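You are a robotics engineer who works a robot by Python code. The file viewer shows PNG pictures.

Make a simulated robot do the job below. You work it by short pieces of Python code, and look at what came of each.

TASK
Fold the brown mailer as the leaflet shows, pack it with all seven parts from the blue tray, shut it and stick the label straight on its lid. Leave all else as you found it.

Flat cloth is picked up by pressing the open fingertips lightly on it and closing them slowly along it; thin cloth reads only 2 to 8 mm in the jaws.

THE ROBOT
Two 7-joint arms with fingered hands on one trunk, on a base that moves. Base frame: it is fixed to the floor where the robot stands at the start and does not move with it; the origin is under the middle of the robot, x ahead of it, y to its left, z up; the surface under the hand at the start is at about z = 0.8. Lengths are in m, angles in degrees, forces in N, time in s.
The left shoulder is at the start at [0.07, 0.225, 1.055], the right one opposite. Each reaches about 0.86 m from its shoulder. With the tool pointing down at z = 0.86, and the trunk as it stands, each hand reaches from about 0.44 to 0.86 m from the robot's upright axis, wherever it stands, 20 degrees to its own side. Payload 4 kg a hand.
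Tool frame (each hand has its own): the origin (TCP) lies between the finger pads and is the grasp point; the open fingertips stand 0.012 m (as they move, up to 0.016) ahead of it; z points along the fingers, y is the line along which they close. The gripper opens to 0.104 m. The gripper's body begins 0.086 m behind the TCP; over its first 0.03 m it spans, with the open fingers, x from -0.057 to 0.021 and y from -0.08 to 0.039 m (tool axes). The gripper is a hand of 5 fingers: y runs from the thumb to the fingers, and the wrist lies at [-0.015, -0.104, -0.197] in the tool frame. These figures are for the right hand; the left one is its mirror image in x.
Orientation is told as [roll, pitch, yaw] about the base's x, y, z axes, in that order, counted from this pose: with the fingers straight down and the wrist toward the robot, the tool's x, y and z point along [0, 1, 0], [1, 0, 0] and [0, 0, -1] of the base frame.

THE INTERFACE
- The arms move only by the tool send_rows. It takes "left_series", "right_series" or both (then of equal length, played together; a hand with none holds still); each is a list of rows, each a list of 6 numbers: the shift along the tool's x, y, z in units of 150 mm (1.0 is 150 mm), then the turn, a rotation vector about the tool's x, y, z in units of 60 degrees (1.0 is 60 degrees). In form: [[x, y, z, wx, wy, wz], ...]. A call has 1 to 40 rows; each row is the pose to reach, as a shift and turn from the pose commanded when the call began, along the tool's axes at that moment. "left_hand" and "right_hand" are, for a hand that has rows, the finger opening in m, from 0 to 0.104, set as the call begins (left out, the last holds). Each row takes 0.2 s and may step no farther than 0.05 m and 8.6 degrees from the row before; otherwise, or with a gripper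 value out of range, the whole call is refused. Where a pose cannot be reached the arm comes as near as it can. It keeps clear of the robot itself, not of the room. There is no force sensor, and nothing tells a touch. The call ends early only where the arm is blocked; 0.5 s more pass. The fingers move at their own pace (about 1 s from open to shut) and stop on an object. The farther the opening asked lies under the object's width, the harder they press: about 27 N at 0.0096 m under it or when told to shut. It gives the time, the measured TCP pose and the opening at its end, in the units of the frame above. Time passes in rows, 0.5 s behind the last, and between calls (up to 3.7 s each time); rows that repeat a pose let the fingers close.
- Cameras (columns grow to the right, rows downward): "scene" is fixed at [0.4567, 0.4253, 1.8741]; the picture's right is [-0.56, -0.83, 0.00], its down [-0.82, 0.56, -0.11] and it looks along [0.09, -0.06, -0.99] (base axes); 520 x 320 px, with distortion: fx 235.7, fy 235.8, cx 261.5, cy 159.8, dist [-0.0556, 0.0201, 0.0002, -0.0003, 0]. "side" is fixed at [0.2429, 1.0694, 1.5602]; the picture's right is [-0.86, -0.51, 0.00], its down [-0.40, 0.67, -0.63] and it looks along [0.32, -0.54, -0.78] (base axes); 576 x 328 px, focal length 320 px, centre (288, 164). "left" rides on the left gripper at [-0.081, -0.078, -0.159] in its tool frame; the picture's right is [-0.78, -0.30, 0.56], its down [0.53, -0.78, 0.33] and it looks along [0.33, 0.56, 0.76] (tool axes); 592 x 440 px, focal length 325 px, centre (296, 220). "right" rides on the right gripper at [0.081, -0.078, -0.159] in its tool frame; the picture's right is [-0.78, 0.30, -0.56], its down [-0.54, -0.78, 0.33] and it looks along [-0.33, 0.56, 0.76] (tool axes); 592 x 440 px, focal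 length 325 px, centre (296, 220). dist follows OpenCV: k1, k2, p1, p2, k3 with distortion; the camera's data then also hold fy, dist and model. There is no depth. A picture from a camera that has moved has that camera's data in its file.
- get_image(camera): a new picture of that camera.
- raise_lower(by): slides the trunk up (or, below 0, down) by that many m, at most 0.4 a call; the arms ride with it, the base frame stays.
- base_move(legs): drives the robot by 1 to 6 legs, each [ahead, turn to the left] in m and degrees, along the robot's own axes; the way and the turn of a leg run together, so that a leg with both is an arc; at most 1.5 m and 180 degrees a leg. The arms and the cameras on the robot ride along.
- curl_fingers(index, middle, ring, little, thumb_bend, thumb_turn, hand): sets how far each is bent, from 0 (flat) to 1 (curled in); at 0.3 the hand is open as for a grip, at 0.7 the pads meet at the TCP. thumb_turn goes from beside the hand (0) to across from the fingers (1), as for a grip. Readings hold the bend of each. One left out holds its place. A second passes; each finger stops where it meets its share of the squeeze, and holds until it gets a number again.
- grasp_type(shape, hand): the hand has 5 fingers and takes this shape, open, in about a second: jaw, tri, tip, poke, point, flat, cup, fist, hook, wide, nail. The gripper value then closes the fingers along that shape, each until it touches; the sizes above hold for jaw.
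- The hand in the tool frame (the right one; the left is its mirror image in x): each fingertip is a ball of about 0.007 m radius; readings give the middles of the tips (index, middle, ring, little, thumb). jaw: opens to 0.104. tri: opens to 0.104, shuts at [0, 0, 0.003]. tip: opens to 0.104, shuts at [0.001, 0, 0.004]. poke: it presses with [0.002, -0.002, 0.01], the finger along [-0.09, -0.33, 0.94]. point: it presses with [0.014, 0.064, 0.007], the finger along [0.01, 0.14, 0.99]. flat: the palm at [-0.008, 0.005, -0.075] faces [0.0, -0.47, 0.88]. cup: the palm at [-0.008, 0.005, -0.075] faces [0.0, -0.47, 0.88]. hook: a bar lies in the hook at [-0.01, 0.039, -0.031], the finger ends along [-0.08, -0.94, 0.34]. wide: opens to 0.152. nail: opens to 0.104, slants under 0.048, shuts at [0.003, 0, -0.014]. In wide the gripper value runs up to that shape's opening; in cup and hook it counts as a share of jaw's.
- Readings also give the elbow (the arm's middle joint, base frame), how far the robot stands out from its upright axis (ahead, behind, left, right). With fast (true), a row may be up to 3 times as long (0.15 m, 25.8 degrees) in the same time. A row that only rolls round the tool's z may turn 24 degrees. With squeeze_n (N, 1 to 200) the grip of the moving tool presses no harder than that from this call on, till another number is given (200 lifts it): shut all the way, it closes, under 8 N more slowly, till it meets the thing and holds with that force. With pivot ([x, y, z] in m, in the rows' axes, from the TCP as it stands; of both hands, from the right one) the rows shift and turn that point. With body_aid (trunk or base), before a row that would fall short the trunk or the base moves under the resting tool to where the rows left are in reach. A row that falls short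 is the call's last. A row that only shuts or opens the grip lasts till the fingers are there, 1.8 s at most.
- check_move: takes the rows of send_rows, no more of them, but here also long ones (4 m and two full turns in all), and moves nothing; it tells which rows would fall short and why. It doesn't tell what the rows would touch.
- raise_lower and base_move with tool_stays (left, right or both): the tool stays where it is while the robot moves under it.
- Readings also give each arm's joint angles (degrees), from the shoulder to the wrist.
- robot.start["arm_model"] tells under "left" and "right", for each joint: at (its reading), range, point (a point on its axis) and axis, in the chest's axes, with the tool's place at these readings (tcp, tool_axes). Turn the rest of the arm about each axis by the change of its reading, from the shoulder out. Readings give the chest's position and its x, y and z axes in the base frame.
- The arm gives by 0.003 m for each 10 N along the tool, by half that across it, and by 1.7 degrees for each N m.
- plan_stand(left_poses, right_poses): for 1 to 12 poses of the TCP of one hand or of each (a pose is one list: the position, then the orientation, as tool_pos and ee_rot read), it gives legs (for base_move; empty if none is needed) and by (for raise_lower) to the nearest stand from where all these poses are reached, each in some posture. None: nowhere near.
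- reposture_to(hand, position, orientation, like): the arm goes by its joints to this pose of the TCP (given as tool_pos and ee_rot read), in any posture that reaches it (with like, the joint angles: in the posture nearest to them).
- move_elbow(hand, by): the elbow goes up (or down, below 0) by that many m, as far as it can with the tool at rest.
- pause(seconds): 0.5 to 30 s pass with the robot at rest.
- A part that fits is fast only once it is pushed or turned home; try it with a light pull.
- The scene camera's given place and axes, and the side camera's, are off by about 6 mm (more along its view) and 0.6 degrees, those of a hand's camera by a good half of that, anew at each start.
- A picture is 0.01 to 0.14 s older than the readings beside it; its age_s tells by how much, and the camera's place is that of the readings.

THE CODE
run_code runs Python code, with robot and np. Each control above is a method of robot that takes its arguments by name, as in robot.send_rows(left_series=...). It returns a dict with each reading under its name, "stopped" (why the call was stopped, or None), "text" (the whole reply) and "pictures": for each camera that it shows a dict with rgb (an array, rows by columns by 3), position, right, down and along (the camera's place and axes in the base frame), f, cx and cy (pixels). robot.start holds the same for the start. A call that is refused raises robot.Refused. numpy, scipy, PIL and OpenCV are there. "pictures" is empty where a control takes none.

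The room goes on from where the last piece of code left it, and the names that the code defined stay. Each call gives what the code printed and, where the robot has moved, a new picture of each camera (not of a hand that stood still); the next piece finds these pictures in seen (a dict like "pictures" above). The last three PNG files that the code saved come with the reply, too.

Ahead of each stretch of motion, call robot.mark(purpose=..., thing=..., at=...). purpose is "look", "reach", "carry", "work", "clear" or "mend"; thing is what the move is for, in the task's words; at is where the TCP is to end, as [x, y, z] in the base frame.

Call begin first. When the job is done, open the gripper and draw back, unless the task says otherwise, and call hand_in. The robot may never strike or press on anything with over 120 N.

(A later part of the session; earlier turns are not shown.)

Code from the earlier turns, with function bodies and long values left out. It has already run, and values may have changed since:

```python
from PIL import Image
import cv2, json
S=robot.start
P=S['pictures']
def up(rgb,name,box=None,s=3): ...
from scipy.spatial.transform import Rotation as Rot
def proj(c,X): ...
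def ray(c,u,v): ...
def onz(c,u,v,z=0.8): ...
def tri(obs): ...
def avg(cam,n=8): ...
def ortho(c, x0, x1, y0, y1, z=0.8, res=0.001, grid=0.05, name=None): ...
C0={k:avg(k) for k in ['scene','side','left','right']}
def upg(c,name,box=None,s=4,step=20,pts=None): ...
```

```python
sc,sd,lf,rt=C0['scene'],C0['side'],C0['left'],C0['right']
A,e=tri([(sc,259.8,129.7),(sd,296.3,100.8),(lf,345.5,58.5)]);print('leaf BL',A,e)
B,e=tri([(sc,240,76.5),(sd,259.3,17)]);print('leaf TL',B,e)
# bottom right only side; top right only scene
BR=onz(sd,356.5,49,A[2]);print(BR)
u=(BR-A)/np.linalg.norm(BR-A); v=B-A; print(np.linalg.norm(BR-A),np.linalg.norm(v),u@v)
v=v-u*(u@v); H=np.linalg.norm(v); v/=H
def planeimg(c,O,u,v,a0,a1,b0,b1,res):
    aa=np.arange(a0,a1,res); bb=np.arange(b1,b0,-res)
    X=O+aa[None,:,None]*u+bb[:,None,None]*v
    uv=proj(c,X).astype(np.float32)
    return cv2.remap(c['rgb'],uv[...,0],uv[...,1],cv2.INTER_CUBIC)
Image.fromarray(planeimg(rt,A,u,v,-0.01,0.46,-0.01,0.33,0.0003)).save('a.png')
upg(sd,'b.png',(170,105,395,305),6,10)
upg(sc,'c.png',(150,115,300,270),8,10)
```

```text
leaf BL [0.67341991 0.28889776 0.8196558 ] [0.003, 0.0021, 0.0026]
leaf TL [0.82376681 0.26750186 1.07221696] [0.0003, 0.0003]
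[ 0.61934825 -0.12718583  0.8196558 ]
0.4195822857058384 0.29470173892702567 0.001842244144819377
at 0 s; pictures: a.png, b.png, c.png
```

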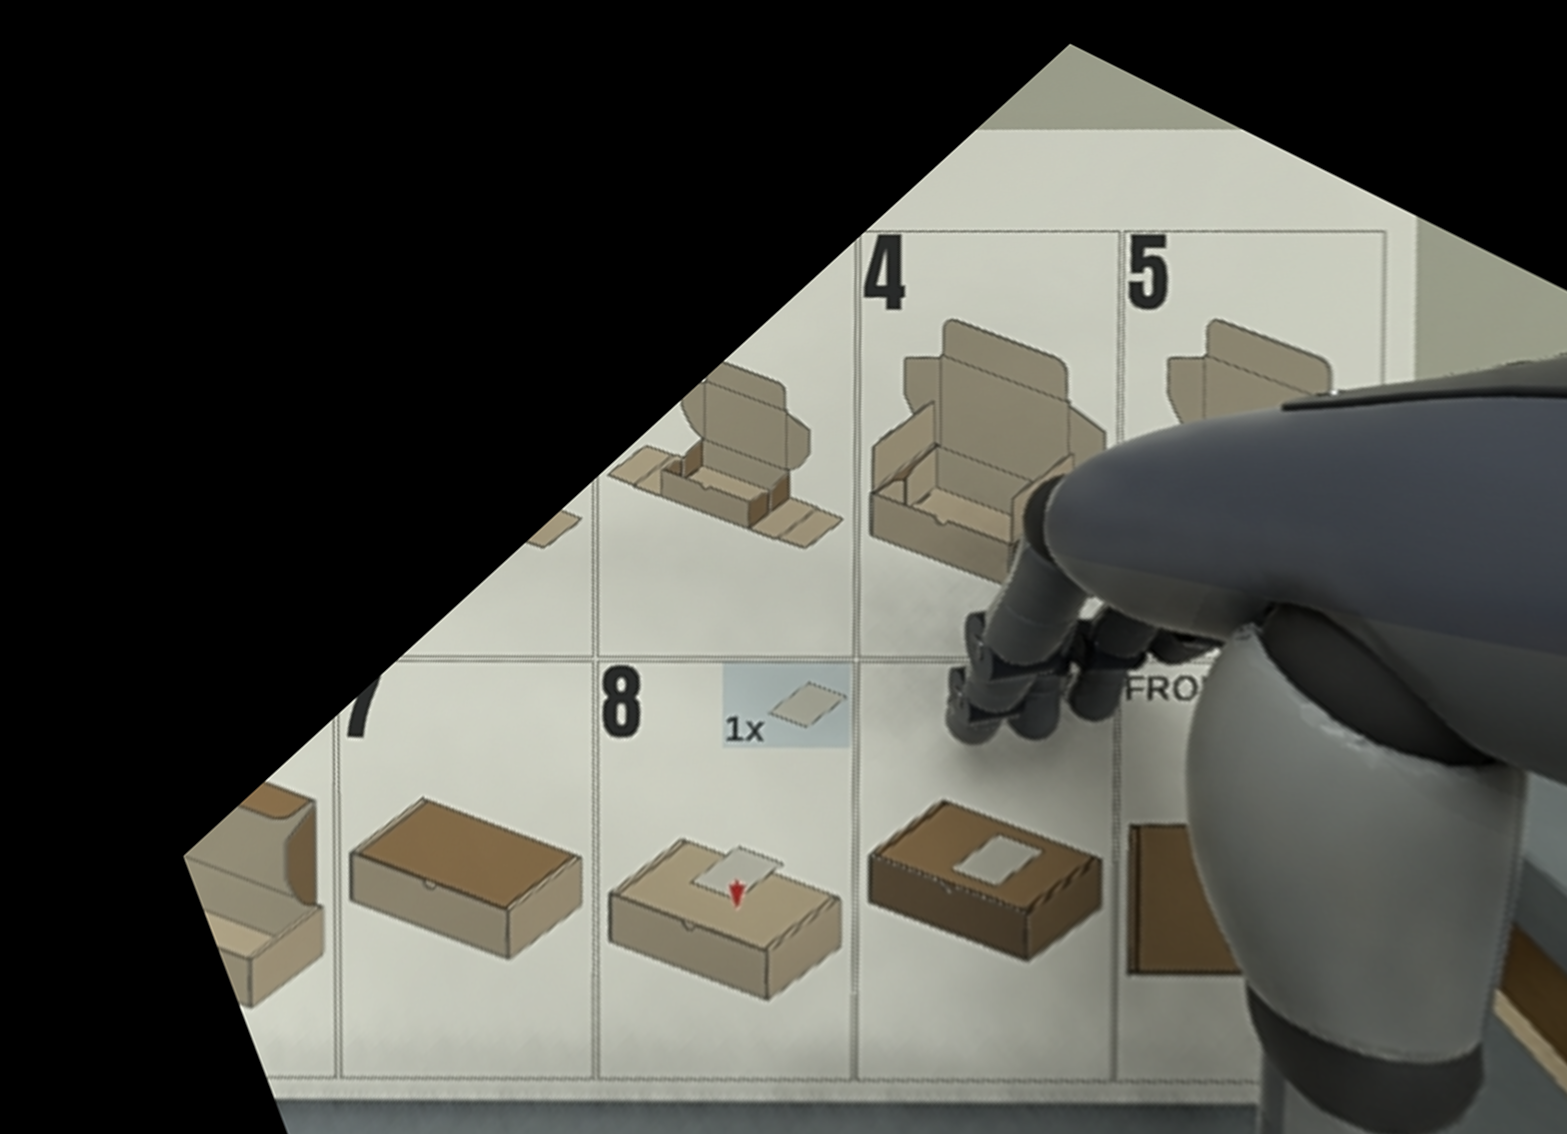

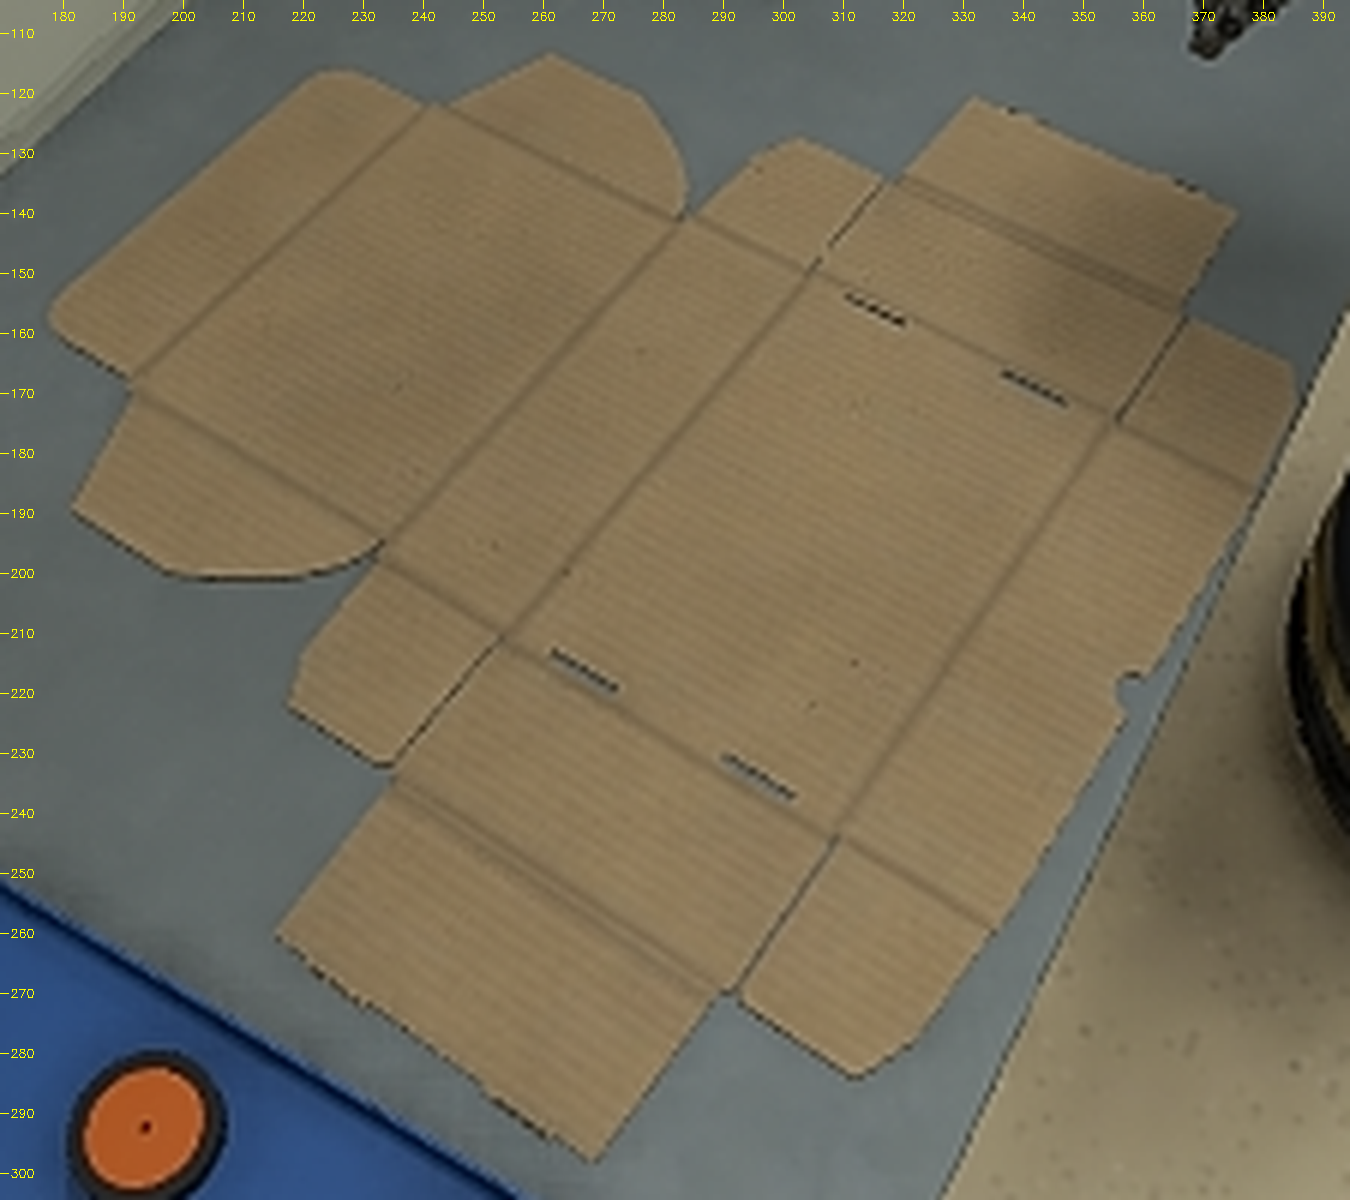

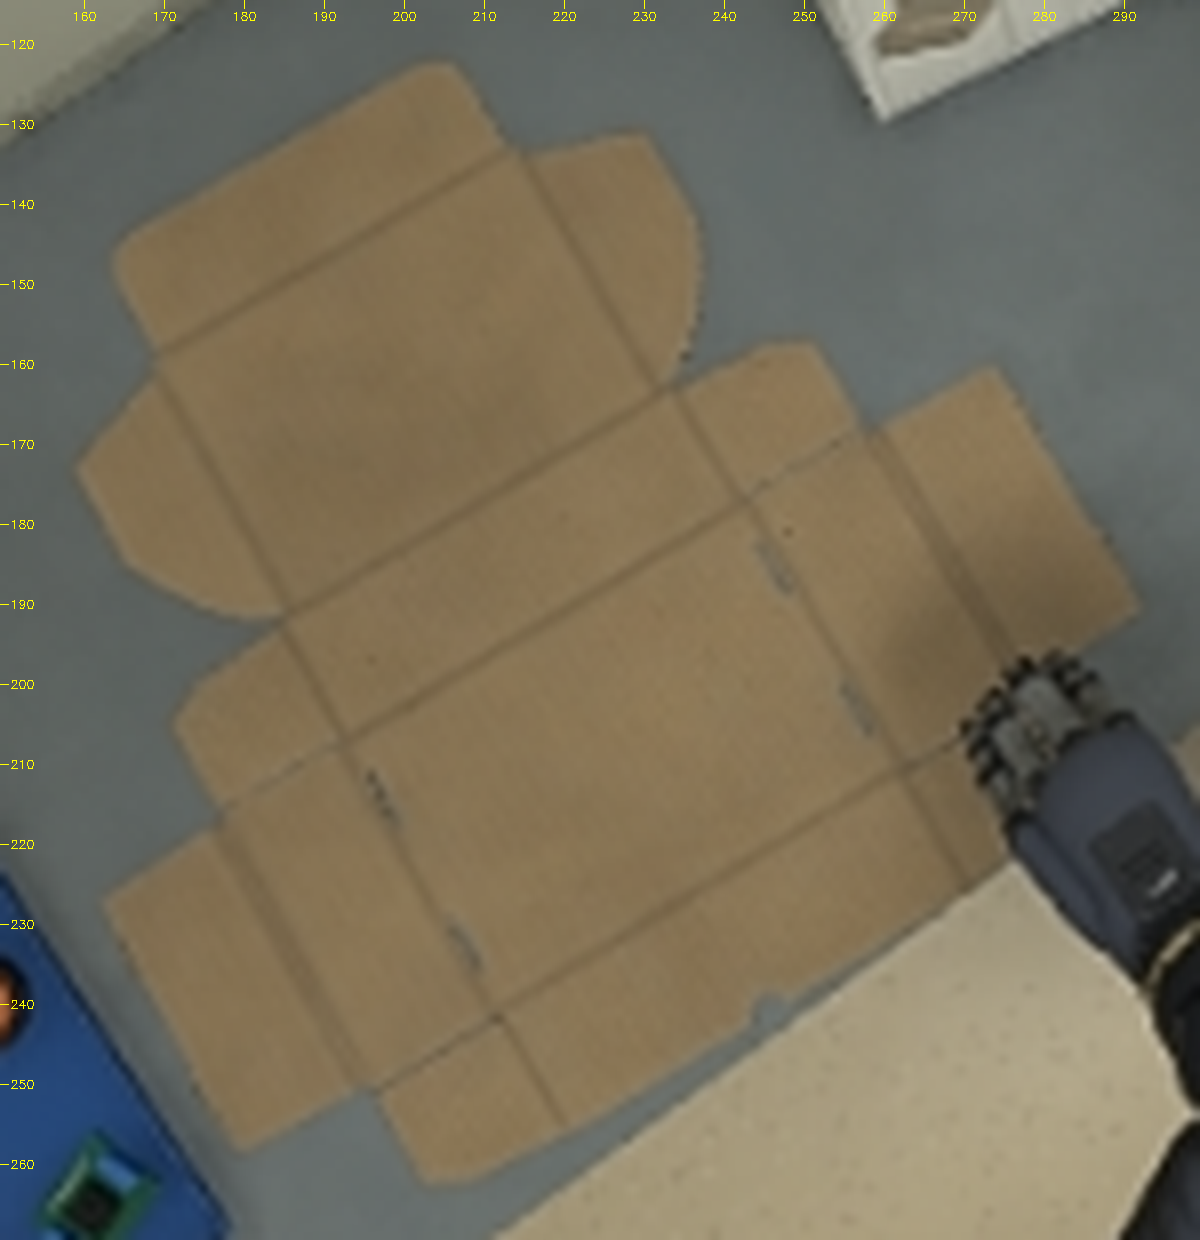

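```python
from scipy.optimize import least_squares
fs=lambda p:(170+p[0]/6-0.5,105+p[1]/6-0.5)
fc=lambda p:(150+p[0]/8-0.5,115+p[1]/8-0.5)
fl=lambda p:(p[0]/2.5-0.5,p[1]/2.5-0.5)
PT={'Rin_far':((975,97),(994,365),(945,340)),'Rin_near':((1238,212),(1141,608),(1103,605)),
'base_FR':((812,270),(748,498),None),'base_NR':((1116,422),(903,770),(781,783)),'base_NL':((838,836),(497,1016),(420,960)),'base_FL':((502,638),(342,742),None),
'dustR':((551,53),(646,133),(689,216)),'dustL':((71,510),(75,468),None),'Lin_far':((275,935),(102,903),None),'Lin_near':((595,1163),(243,1153),None),
'slotFR':((876,310),(775,567),(705,558)),'slotNR':((1035,389),(856,708),(750,706)),'slotFL':((585,671),(383,798),None),'slotNL':((758,777),(466,950),None),
'lidFR':((435,105),(520,150),(608,251)),'lidFL':((134,385),(157,366),None),'hingeR':((686,215),(672,388),(662,405)),'hingeL':((383,550),(283,618),None)}
def adj(c,p):
    c=dict(c); R=Rot.from_rotvec(p[3:6]).as_matrix()
    c['position']=np.asarray(c['position'])+p[:3]
    for k in('right','down','along'): c[k]=R@np.asarray(c[k])
    return c
names=list(PT)
def res(x):
    cs=[adj(sd,x[0:6]),adj(sc,x[6:12]),adj(lf,x[12:18]),adj(rt,x[18:24])]; z=x[24]; r=[]
    for i,n in enumerate(names):
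        X=np.r_[x[25+2*i:27+2*i],z]
        for c,f,p in zip(cs,(fs,fc,fl),PT[n]):
            if p: r+=list((proj(c,X)-f(p))/0.5)
    for j,(sp,sr) in enumerate([(0.005,0.35),(0.005,0.35),(0.002,0.2),(0.002,0.2)]):
        r+=list(x[6*j:6*j+3]/sp)+list(x[6*j+3:6*j+6]/np.radians(sr))
    return np.array(r)
x0=np.r_[np.zeros(24),0.815,np.concatenate([onz(sd,*fs(PT[n][0]),0.815)[:2] for n in names])]
o=least_squares(res,x0); x=o.x
print('cost',o.cost,'z',x[24],'sd',np.sqrt(np.diag(np.linalg.inv(o.jac.T@o.jac)))[24:27])
for j in range(3): print(x[6*j:6*j+3].round(4),np.degrees(x[6*j+3:6*j+6]).round(2))
BP={n:x[25+2*i:27+2*i] for i,n in enumerate(names)}
for n in names: print(n,BP[n].round(4))
ADJ={'side':x[0:6],'scene':x[6:12]}
ZT=x[24]
ortho(adj(sd,ADJ['side']),0.26,0.9,0.28,0.95,z=ZT,res=0.0005,name='a.png')
ortho(adj(lf,x[12:18]),0.26,0.9,0.28,0.95,z=ZT,res=0.0005,name='b.png');
```

```text
cost 9.841714595078528 z 0.817635488442156 sd [0.00360089 0.00278299 0.00232585]
[-0.0022 -0.0024  0.0006] [ 0.04 -0.01  0.02]
[-0.0031  0.0008  0.0029] [0.1  0.19 0.42]
[ 0.0009  0.0003 -0.0006] [ 0.12  0.32 -0.2 ]
Rin_far [0.5166 0.3153]
Rin_near [0.3588 0.3233]
base_FR [0.533  0.4733]
base_NR [0.3594 0.4841]
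base_NL [0.3725 0.7424]
base_FL [0.546  0.7357]
dustR [0.7403 0.4059]
dustL [0.759  0.7816]
Lin_far [0.5461 0.895 ]
Lin_near [0.3885 0.9028]
slotFR [0.4914 0.4821]
slotNR [0.401  0.4862]
slotFL [0.5057 0.7315]
slotNL [0.4138 0.7372]
lidFR [0.774  0.4726]
lidFL [0.7831 0.7106]
hingeR [0.6088 0.4746]
hingeL [0.6204 0.7256]
at 0 s; pictures: a.png, b.png
```

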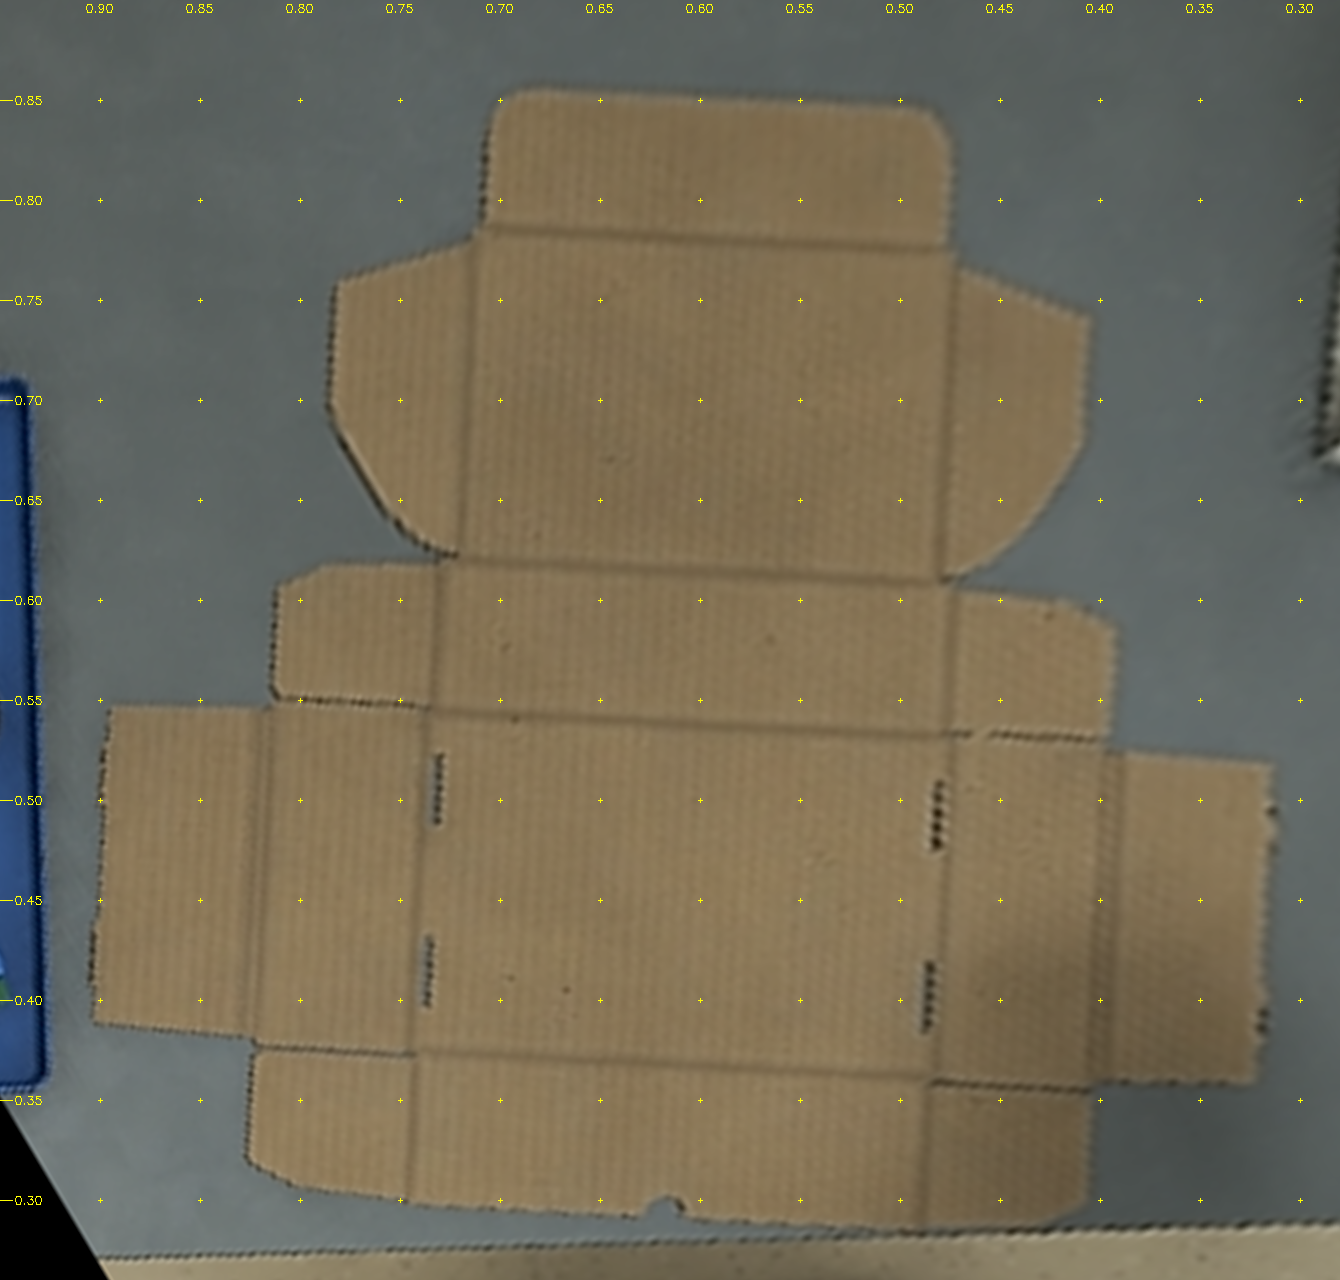

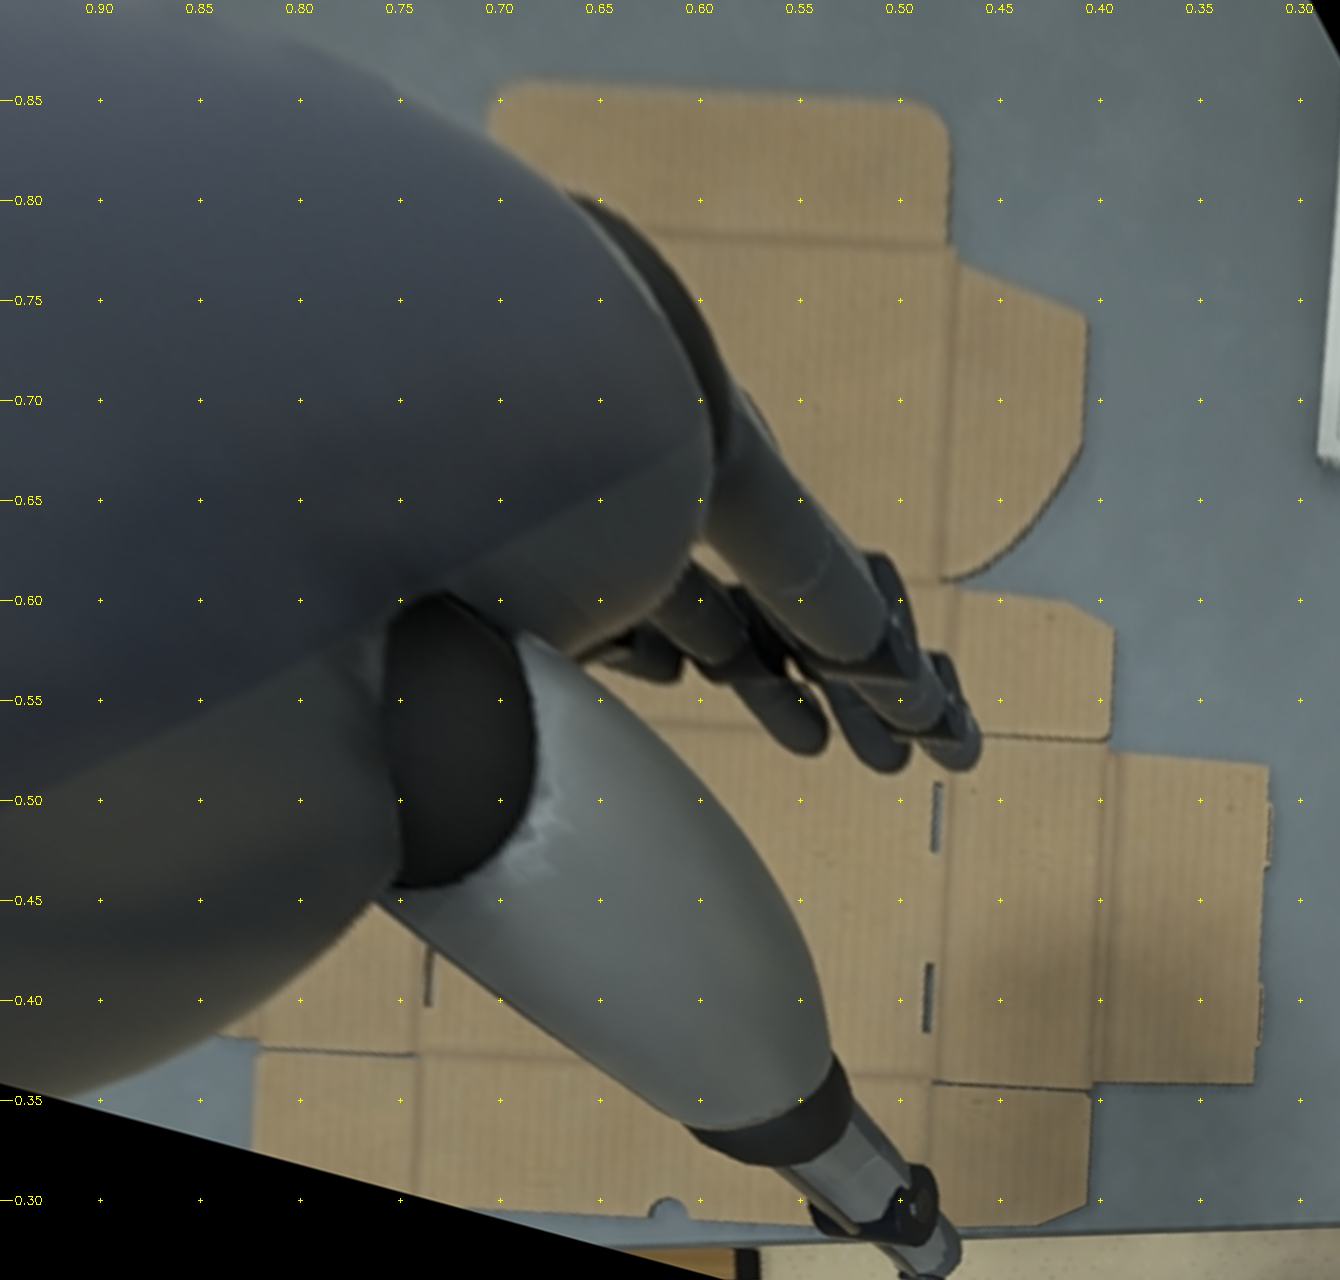

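```python
a=ortho(adj(sc,ADJ['scene']),-1.0,0.6,-0.9,1.7,z=0,res=0.003,grid=0.2)
b=ortho(adj(sd,ADJ['side']),-1.0,0.6,-0.9,1.7,z=0,res=0.003,grid=0.2)
Image.fromarray(np.vstack([a,b])).save('a.png')
def crop(c,box,s): 
    return np.array(Image.fromarray(c['rgb']).crop(box).resize((int((box[2]-box[0])*s),int((box[3]-box[1])*s)),Image.LANCZOS))
t=np.vstack([np.hstack([crop(lf,(280,335,370,425),7),crop(lf,(210,155,300,245),7)]),np.hstack([crop(rt,(230,325,320,415),7),crop(rt,(290,160,380,250),7)])])
t=(255*(t/255.)**0.6).astype(np.uint8)
Image.fromarray(t).save('b.png')
upg(sc,'c.png',(80,195,185,312),10,10)
```

```text
at 0 s; pictures: a.png, b.png, c.png
```

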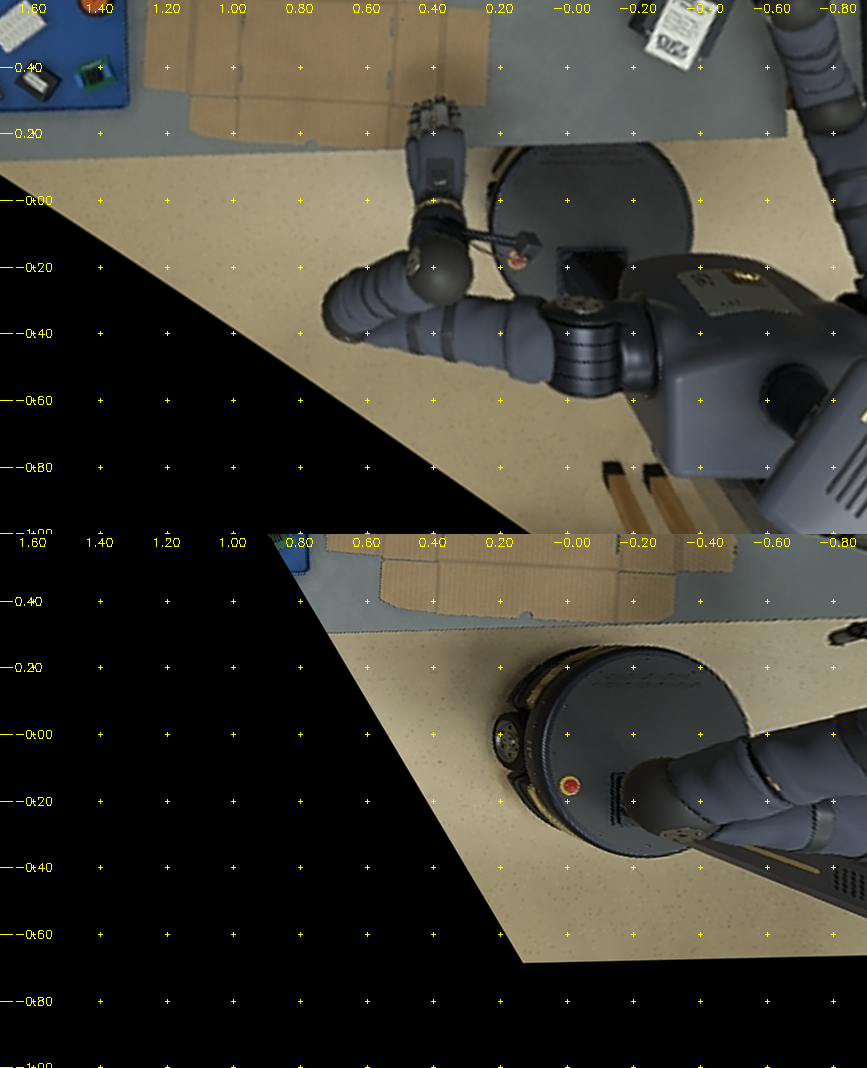

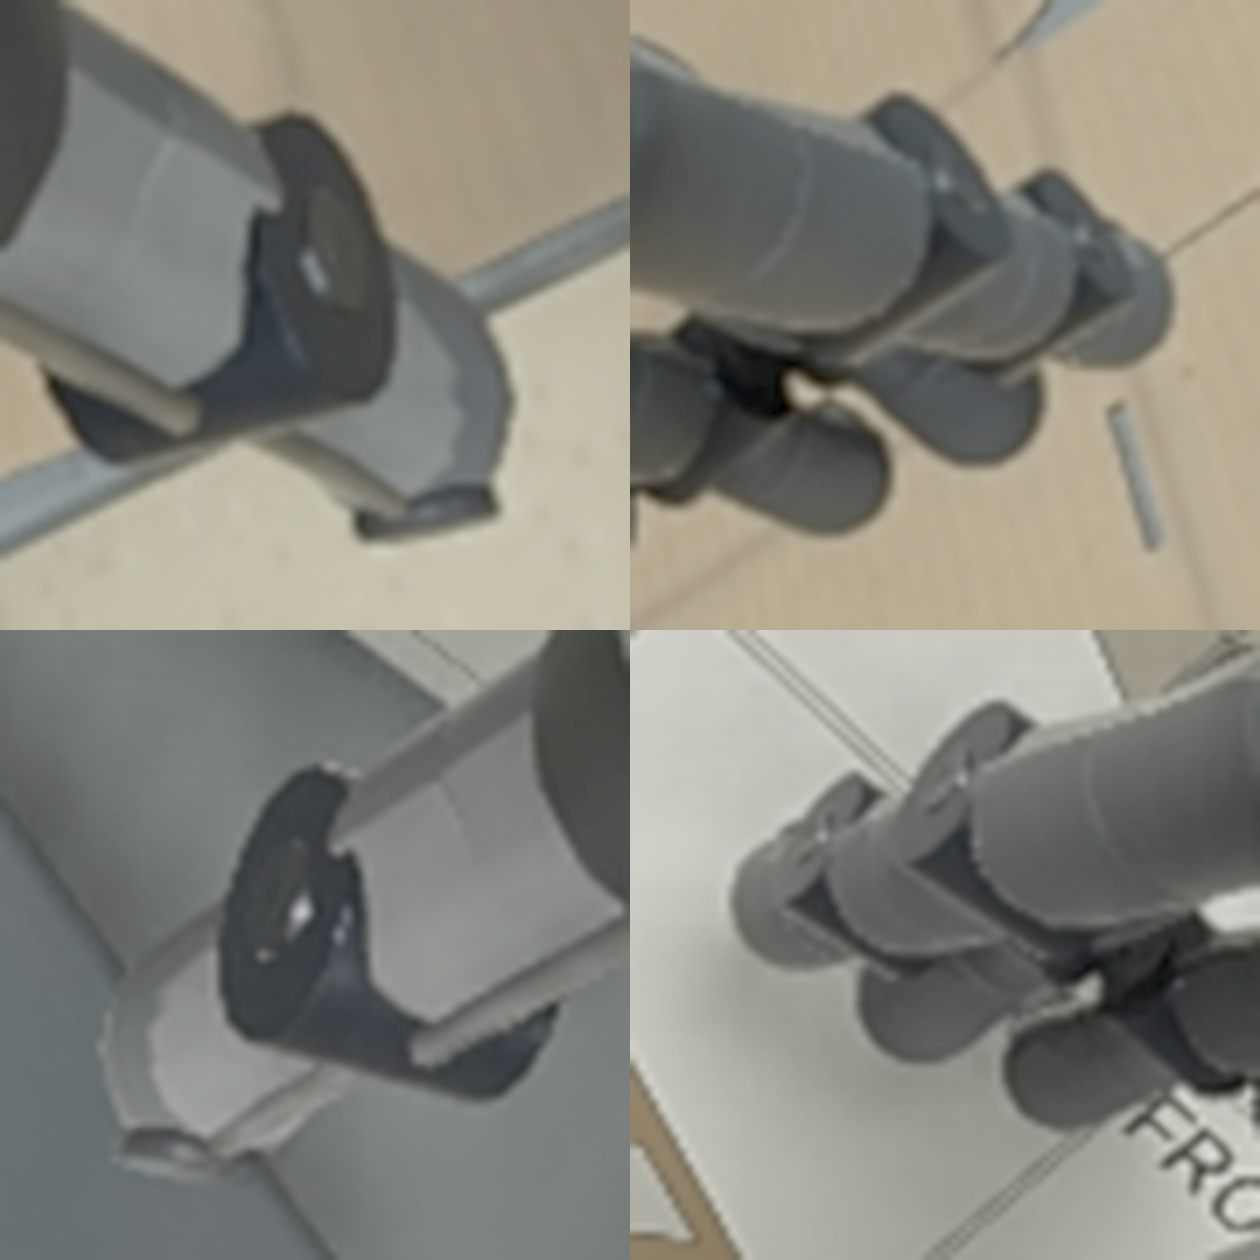

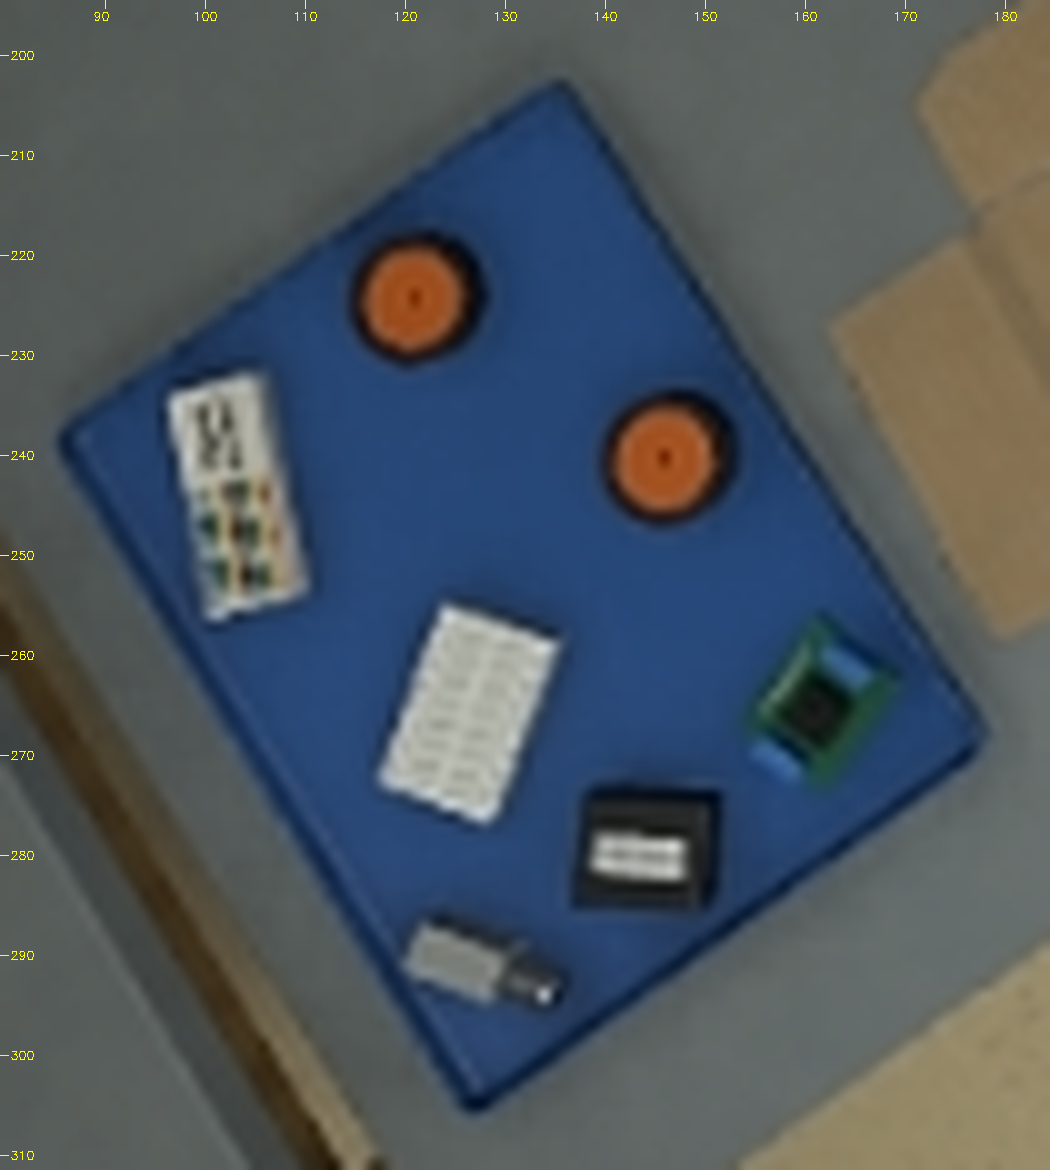

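```python
R0=np.array([[0,1,0],[1,0,0],[0,0,-1.]]).T
def Rrpy(rpy): return Rot.from_euler('xyz',rpy,degrees=True).as_matrix()@R0
def rpyR(R): return Rot.from_matrix(R@R0.T).as_euler('xyz',degrees=True)
def Rx(a): return Rot.from_euler('x',a,degrees=True).as_matrix()
def Ry(a): return Rot.from_euler('y',a,degrees=True).as_matrix()
def Rz(a): return Rot.from_euler('z',a,degrees=True).as_matrix()
def pose(r,h): return np.array(r[h+'_tool_pos'],float),Rrpy(r[h+'_ee_rot'])
# planar finger fit in the tool frame (right hand), link lengths of this kind of hand
def chain(p0,a0,L,q):
    P=[np.array(p0,float)];a=a0
    for l,t in zip(L,q):
        a+=t;P.append(P[-1]+l*np.array([np.cos(np.radians(a)),np.sin(np.radians(a))]))
    return np.array(P),a
LI=[0.048,0.026,0.014];LM=[0.050,0.032,0.014]
def r2(x):
    p0=x[:2];a0=x[2];r=[]
    def f(L,q): return chain(p0,a0,L,[q[0],q[1],q[1]*1.045])
    r+=list(f(LI,x[3:5])[0][-1]-[0.059,0.003]);r+=list(f(LI,x[5:7])[0][-1]-[0.007,0.004])
    r+=list(f(LM,x[7:9])[0][-1]-[0.059,0.004]);r+=list(f(LM,x[9:11])[0][-1]-[0.007,0.004])
    P,a=f(LI,x[11:13]);r+=list(P[-1]-[0.063,0.0]);r.append((a-82)*1e-4)
    P,a=f(LI,x[13:15]);r+=list(P[-1]-[0.0003,0.0034]);r.append((a-109.3)*1e-4)
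    P,a=f(LM,[0,0]);r+=[(P[-1][0]+0.007-0.113)*0.3]
    return np.array(r)
for a in(30,50):
    o=least_squares(r2,[0.02,-0.08,a,20,10,40,20,20,10,40,20,20,10,40,20]);print(o.cost,o.x.round(3))
# joints seen in the hand camera, laid on the planes of the index (x~0.008) and the thumb (x~0)
p,R=pose(S,'right')
def intool(c,u,v,xpl):
    o_,d=ray(c,u,v);o_=R.T@(o_-p);d=R.T@d;return o_+d*(xpl-o_[0])/d[0]
for n,u_,v_,xp in[('idx tip',290+800/7,160+(905-630)/7,0.006)]:pass
f7=lambda x0,y0,a,b:(x0+a/7-0.5,y0+b/7-0.5)
print('idx tip',intool(rt,*f7(290,160,800-630,905-630),0.006))
print('idx DIP',intool(rt,*f7(290,160,823-630,835-630),0.014))
print('idx PIP',intool(rt,*f7(290,160,965-630,778-630),0.018))
print('th IP',intool(rt,*f7(230,325,285,910-630),0.009))
print('th nail',intool(rt,*f7(230,325,165,1155-630),0.0))
print('th tip',proj(rt,p+R@[0,-0.059,0.002]),f7(230,325,165,1060-630))
print('th MP',intool(rt,330,343,0.0),'th base',intool(rt,415,280,0.0))
upg(sd,'a.png',(360,35,500,135),9,10,pts=proj(adj(sd,ADJ['side']),[pose(S,'left')[0]+pose(S,'left')[1]@np.array(t) for t in S['left_fingertips']+[[0.015,-0.104,-0.197],[-0.081,-0.078,-0.159],[0.015,-0.071,-0.153]]]))
upg(sc,'b.png',(255,185,355,285),10,10,pts=proj(adj(sc,ADJ['scene']),[pose(S,'left')[0]+pose(S,'left')[1]@np.array(t) for t in S['left_fingertips']+[[0.015,-0.104,-0.197],[-0.081,-0.078,-0.159],[0.015,-0.071,-0.153]]]))
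```

```text
2.9651033789338396e-08 [ 2.9000e-02 -8.0000e-02  3.6500e+01  3.3492e+01 -1.3000e-02  7.6402e+01
 -1.3445e+01  1.5239e+01  2.9900e+01  4.6668e+01  3.5015e+01  2.3075e+01
  1.1713e+01  7.2256e+01  2.7000e-01]
2.965162149147132e-08 [ 2.9000e-02 -8.0000e-02  3.6500e+01  3.3467e+01  2.7000e-02  5.9794e+01
  1.3445e+01  1.5239e+01  2.9900e+01  4.6667e+01  3.5015e+01  2.3074e+01
  1.1713e+01  7.2255e+01  2.7000e-01]
idx tip [0.006      0.06023496 0.00086592]
idx DIP [ 0.014       0.05439402 -0.01528911]
idx PIP [ 0.018       0.04124732 -0.04386619]
th IP [ 0.009      -0.05218021 -0.02030398]
th nail [ 0.         -0.0653379   0.00184063]
th tip [257.65949904 385.53271678] (253.07142857142858, 385.92857142857144)
th MP [ 0.         -0.04004894 -0.04688981] th base [ 0.         -0.01929802 -0.08639627]
at 0 s; pictures: a.png, b.png
```

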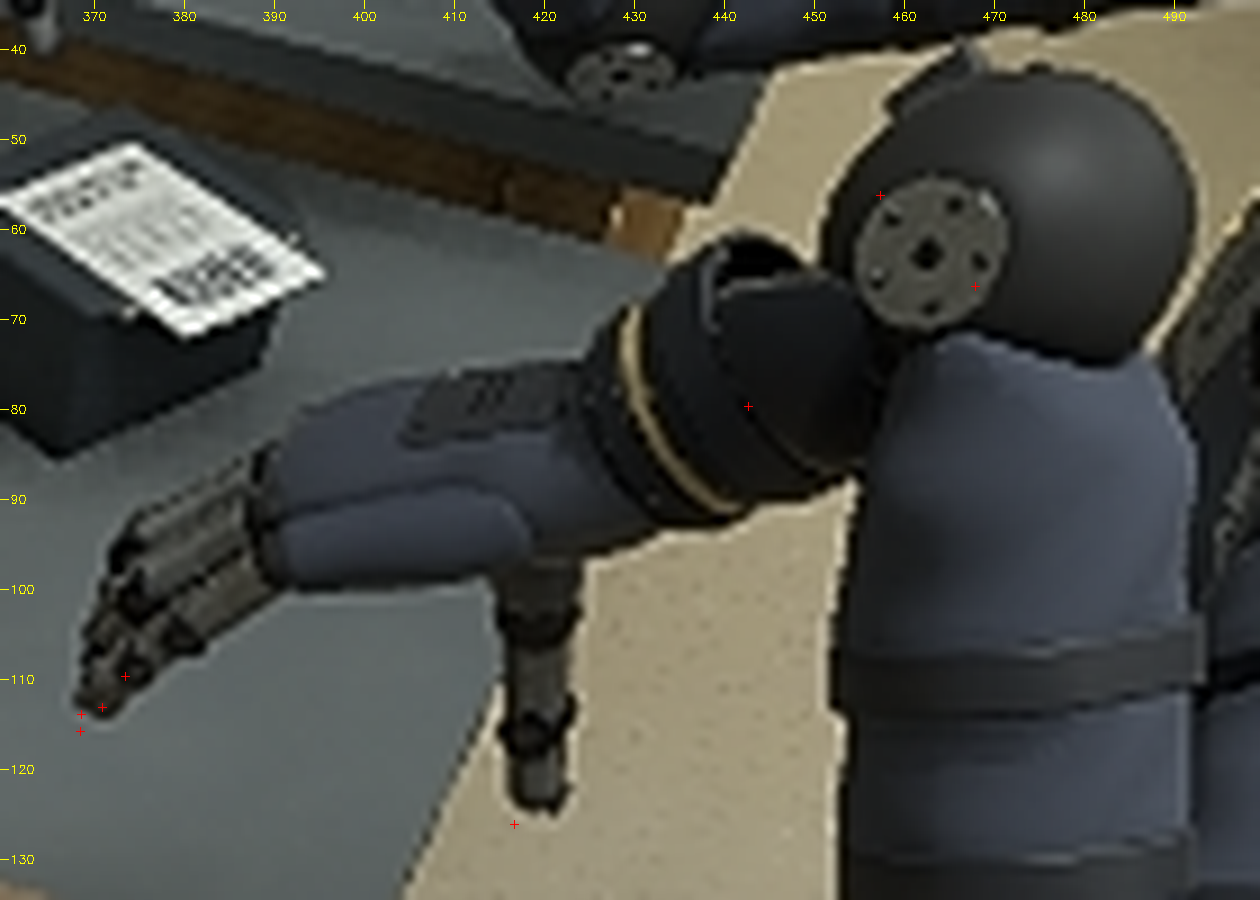

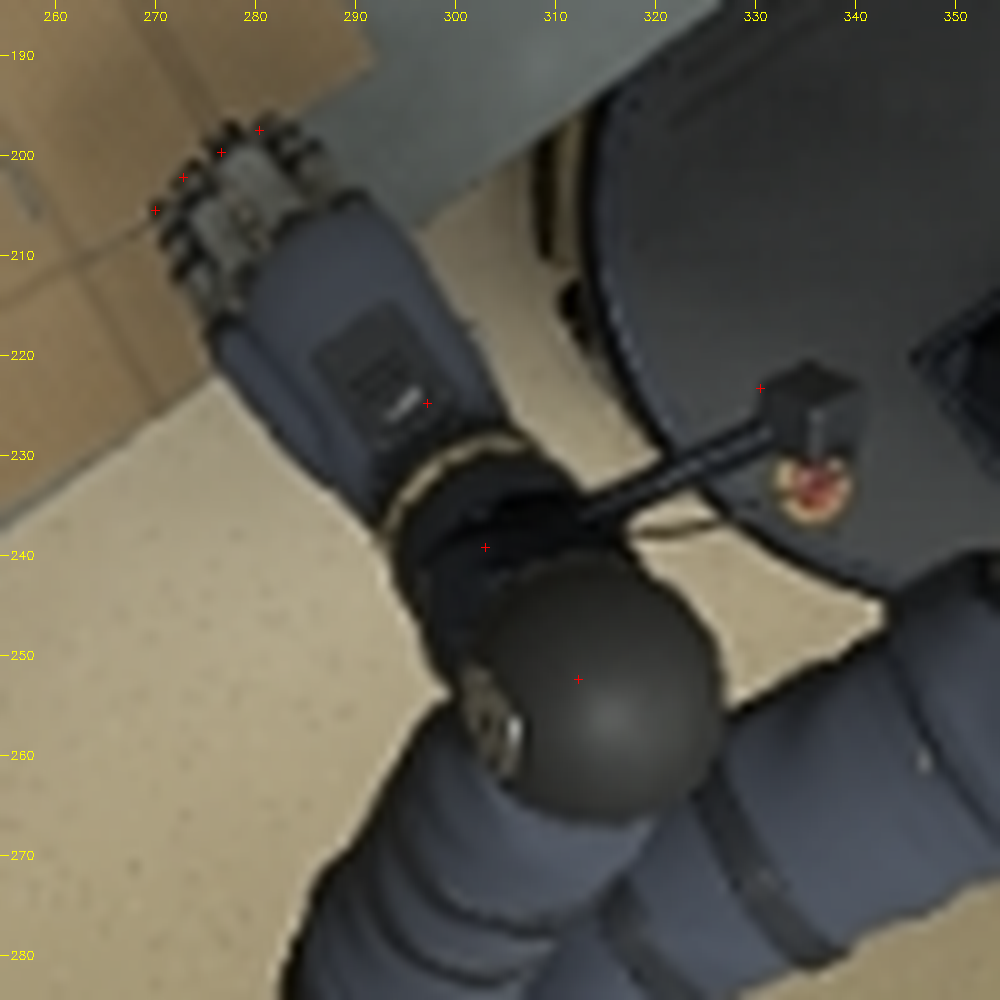

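```python
AM=S['arm_model']
def fk(h,q):
    m=AM[h];R=np.eye(3);t=np.zeros(3);pts=[]
    for i in range(7):
        a=np.array(m['axis'][i]);a=a/np.linalg.norm(a);p=np.array(m['point'][i])
        pts.append(R@p+t)
        Ri=Rot.from_rotvec(a*np.radians(q[i]-m['at'][i])).as_matrix()
        t=t+R@(p-Ri@p);R=R@Ri
    return R@np.array(m['tcp'])+t,R@np.array(m['tool_axes']).T,np.array(pts)
def ik(h,p,R,q0,chest,head=0,w=1e-5):
    Rc=Rz(head);pl=Rc.T@(np.array(p)-chest);Rl=Rc.T@R
    rg=np.array(AM[h]['range'],float)
    def f(q):
        a,b,_=fk(h,q)
        return np.r_[a-pl,0.2*Rot.from_matrix(b@Rl.T).as_rotvec(),w*(q-q0)]
    o=least_squares(f,np.clip(q0,rg[:,0]+2.1,rg[:,1]-2.1),bounds=(rg[:,0]+2,rg[:,1]-2),x_scale=30,max_nfev=60)
    return o.x,np.linalg.norm(o.fun[:6]),chest+Rc@fk(h,o.x)[2][3]
qL=np.array(AM['left']['at']);qR=np.array(AM['right']['at'])
tests=[('left',[0.44,0.62,0.83],[0,0,0]),('left',[0.29,0.62,0.83],[0,0,0]),('left',[0.29,0.62,0.84],[0,-20,0]),
('right',[0.44,0.5,0.83],[0,0,0]),('right',[0.29,0.5,0.83],[0,0,0]),('right',[0.52,0.34,0.86],[0,-10,70]),('right',[0.36,0.34,1.0],[0,-30,80]),
('right',[0.10,0.55,0.78],[0,-37,20]),('right',[0.2,0.55,0.88],[0,-37,20]),('right',[0.18,0.40,0.79],[0,-37,10]),('right',[0.34,0.48,0.86],[0,0,90]),
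('left',[0.18,0.8,0.79],[0,-37,-10]),('left',[0.34,0.74,0.86],[0,0,-90]),('left',[0.43,0.78,0.87],[0,0,-30])]
for ch in([-0.2,0.61,1.2],[-0.25,0.61,1.25],[-0.2,0.61,1.3]):
    print(ch)
    for h,p,o_ in tests:
        q0=np.array([20,35,10,90,20,-70,10.]) if h=='left' else np.array([20,35,10,90,20,-70,10.])
        q,e,el=ik(h,p,Rrpy(o_),q0,np.array(ch))
        print(h[0],p,o_,q.round(0),round(e,4),el.round(2))
```

```text
[-0.2, 0.61, 1.2]
l [0.44, 0.62, 0.83] [0, 0, 0] [ 38.  -4. -33.  74.  -3. -77.  34.] 0.0 [0.08 0.8  0.95]
l [0.29, 0.62, 0.83] [0, 0, 0] [ 14.  -3. -35. 107. -15. -90.  32.] 0.0 [-0.03  0.8   0.89]
l [0.29, 0.62, 0.84] [0, -20, 0] [  3.  -1. -39. 113. -33. -70.  37.] 0.0 [-0.1   0.82  0.87]
r [0.44, 0.5, 0.83] [0, 0, 0] [ 32.   2. -20.  83.  -0. -77.  20.] 0.0 [0.06 0.38 0.93]
r [0.29, 0.5, 0.83] [0, 0, 0] [ 10.   7. -25. 116.  -5. -89.  25.] 0.0 [-0.05  0.35  0.88]
r [0.52, 0.34, 0.86] [0, -10, 70] [ 72.  17. -20.   7.  73. -75. -95.] 0.0148 [0.18 0.3  1.12]
r [0.36, 0.34, 1.0] [0, -30, 80] [  41.   23.   13.   75.   83. -110.  -65.] 0.0 [0.08 0.25 0.98]
r [0.1, 0.55, 0.78] [0, -37, 20] [-48.   5. -20. 123.  -2.  -2. -10.] 0.0 [-0.36  0.36  0.97]
r [0.2, 0.55, 0.88] [0, -37, 20] [-26.   9. -24. 135. -11. -34.   7.] 0.0 [-0.26  0.34  0.9 ]
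r [0.18, 0.4, 0.79] [0, -37, 10] [-40.  15.  -2. 124.   9.  -9.   1.] 0.0 [-0.32  0.3   0.94]
r [0.34, 0.48, 0.86] [0, 0, 90] [  36.   15.  -17.   83.   60. -100.  -64.] 0.0 [0.07 0.31 0.95]
l [0.18, 0.8, 0.79] [0, -37, -10] [-39.  12.  -4. 124.   7. -10.  -0.] 0.0 [-0.32  0.9   0.94]
l [0.34, 0.74, 0.86] [0, 0, -90] [  36.   15.  -17.   83.   60. -100.  -64.] 0.0 [0.07 0.91 0.95]
l [0.43, 0.78, 0.87] [0, 0, -30] [ 35.  15. -16.  86.  32. -80. -13.] 0.0 [0.07 0.91 0.95]
[-0.25, 0.61, 1.25]
l [0.44, 0.62, 0.83] [0, 0, 0] [ 48.  -4. -42.  50.   5. -61.  40.] 0.0 [0.07 0.8  1.04]
l [0.29, 0.62, 0.83] [0, 0, 0] [ 18.  -4. -32.  92. -14. -78.  32.] 0.0 [-0.06  0.8   0.94]
l [0.29, 0.62, 0.84] [0, -20, 0] [  6.  -4. -33.  99. -33. -58.  39.] 0.0 [-0.13  0.8   0.93]
r [0.44, 0.5, 0.83] [0, 0, 0] [ 40.   4. -28.  61.   6. -63.  26.] 0.0 [0.05 0.37 1.01]
r [0.29, 0.5, 0.83] [0, 0, 0] [ 14.   6. -24. 101.  -4. -77.  25.] 0.0 [-0.08  0.36  0.94]
r [0.52, 0.34, 0.86] [0, -10, 70] [ 68.  15. -31.   7.  85. -63. -98.] 0.0563 [0.12 0.31 1.15]
r [0.36, 0.34, 1.0] [0, -30, 80] [  48.   20.   12.   55.   74. -107.  -80.] 0.0 [0.06 0.27 1.06]
r [0.1, 0.55, 0.78] [0, -37, 20] [-37.   5. -19. 111.   1.  -1.  -9.] 0.0 [-0.36  0.36  0.97]
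r [0.2, 0.55, 0.88] [0, -37, 20] [-19.   7. -21. 122.  -4. -27.   4.] 0.0 [-0.27  0.35  0.93]
r [0.18, 0.4, 0.79] [0, -37, 10] [-28.  15.  -5. 110.  10.  -6.   1.] 0.0 [-0.31  0.3   0.96]
r [0.34, 0.48, 0.86] [0, 0, 90] [ 41.   9. -13.  62.  52. -94. -77.] 0.0 [0.05 0.34 1.02]
l [0.18, 0.8, 0.79] [0, -37, -10] [-28.  12.  -6. 110.   8.  -7.  -0.] 0.0 [-0.31  0.9   0.96]
l [0.34, 0.74, 0.86] [0, 0, -90] [ 41.   9. -13.  62.  52. -94. -77.] 0.0 [0.05 0.88 1.02]
l [0.43, 0.78, 0.87] [0, 0, -30] [ 40.  10. -14.  66.  31. -69. -22.] 0.0 [0.04 0.89 1.01]
[-0.2, 0.61, 1.3]
l [0.44, 0.62, 0.83] [0, 0, 0] [ 34.  -6. -31.  60.  -8. -60.  35.] 0.0 [0.07 0.79 1.04]
l [0.29, 0.62, 0.83] [0, 0, 0] [  8.  -3. -34.  95. -19. -72.  35.] 0.0 [-0.07  0.81  0.98]
l [0.29, 0.62, 0.84] [0, -20, 0] [ -4.  -4. -33.  98. -41. -50.  43.] 0.0 [-0.14  0.8   0.97]
r [0.44, 0.5, 0.83] [0, 0, 0] [ 29.   2. -23.  69.  -1. -61.  24.] 0.0 [0.04 0.38 1.02]
r [0.29, 0.5, 0.83] [0, 0, 0] [  3.   6. -24. 103.  -9. -70.  26.] 0.0 [-0.09  0.36  0.97]
r [0.52, 0.34, 0.86] [0, -10, 70] [  63.   16.  -36.    7.   92.  -64. -102.] 0.0369 [0.16 0.3  1.17]
r [0.36, 0.34, 1.0] [0, -30, 80] [  33.   24.    8.   67.   85. -102.  -79.] 0.0 [0.05 0.25 1.06]
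r [0.1, 0.55, 0.78] [0, -37, 20] [-40.   5. -19. 102.   3.  12. -12.] 0.0 [-0.33  0.36  1.04]
r [0.2, 0.55, 0.88] [0, -37, 20] [-30.   5. -19. 118.  -3. -14.  -3.] 0.0 [-0.28  0.36  1.  ]
r [0.18, 0.4, 0.79] [0, -37, 10] [-34.  15.  -7. 102.  10.   7.  -1.] 0.0 [-0.29  0.3   1.02]
r [0.34, 0.48, 0.86] [0, 0, 90] [ 30.  12. -16.  72.  55. -90. -76.] 0.0 [0.05 0.32 1.03]
l [0.18, 0.8, 0.79] [0, -37, -10] [-34.  11.  -7. 103.   9.   6.  -3.] 0.0 [-0.29  0.9   1.02]
l [0.34, 0.74, 0.86] [0, 0, -90] [ 30.  12. -16.  72.  55. -90. -76.] 0.0 [0.05 0.9  1.03]
l [0.43, 0.78, 0.87] [0, 0, -30] [ 29.  13. -16.  75.  31. -66. -20.] 0.0 [0.04 0.9  1.03]
at 0 s; pictures: none, as the robot has not moved
```

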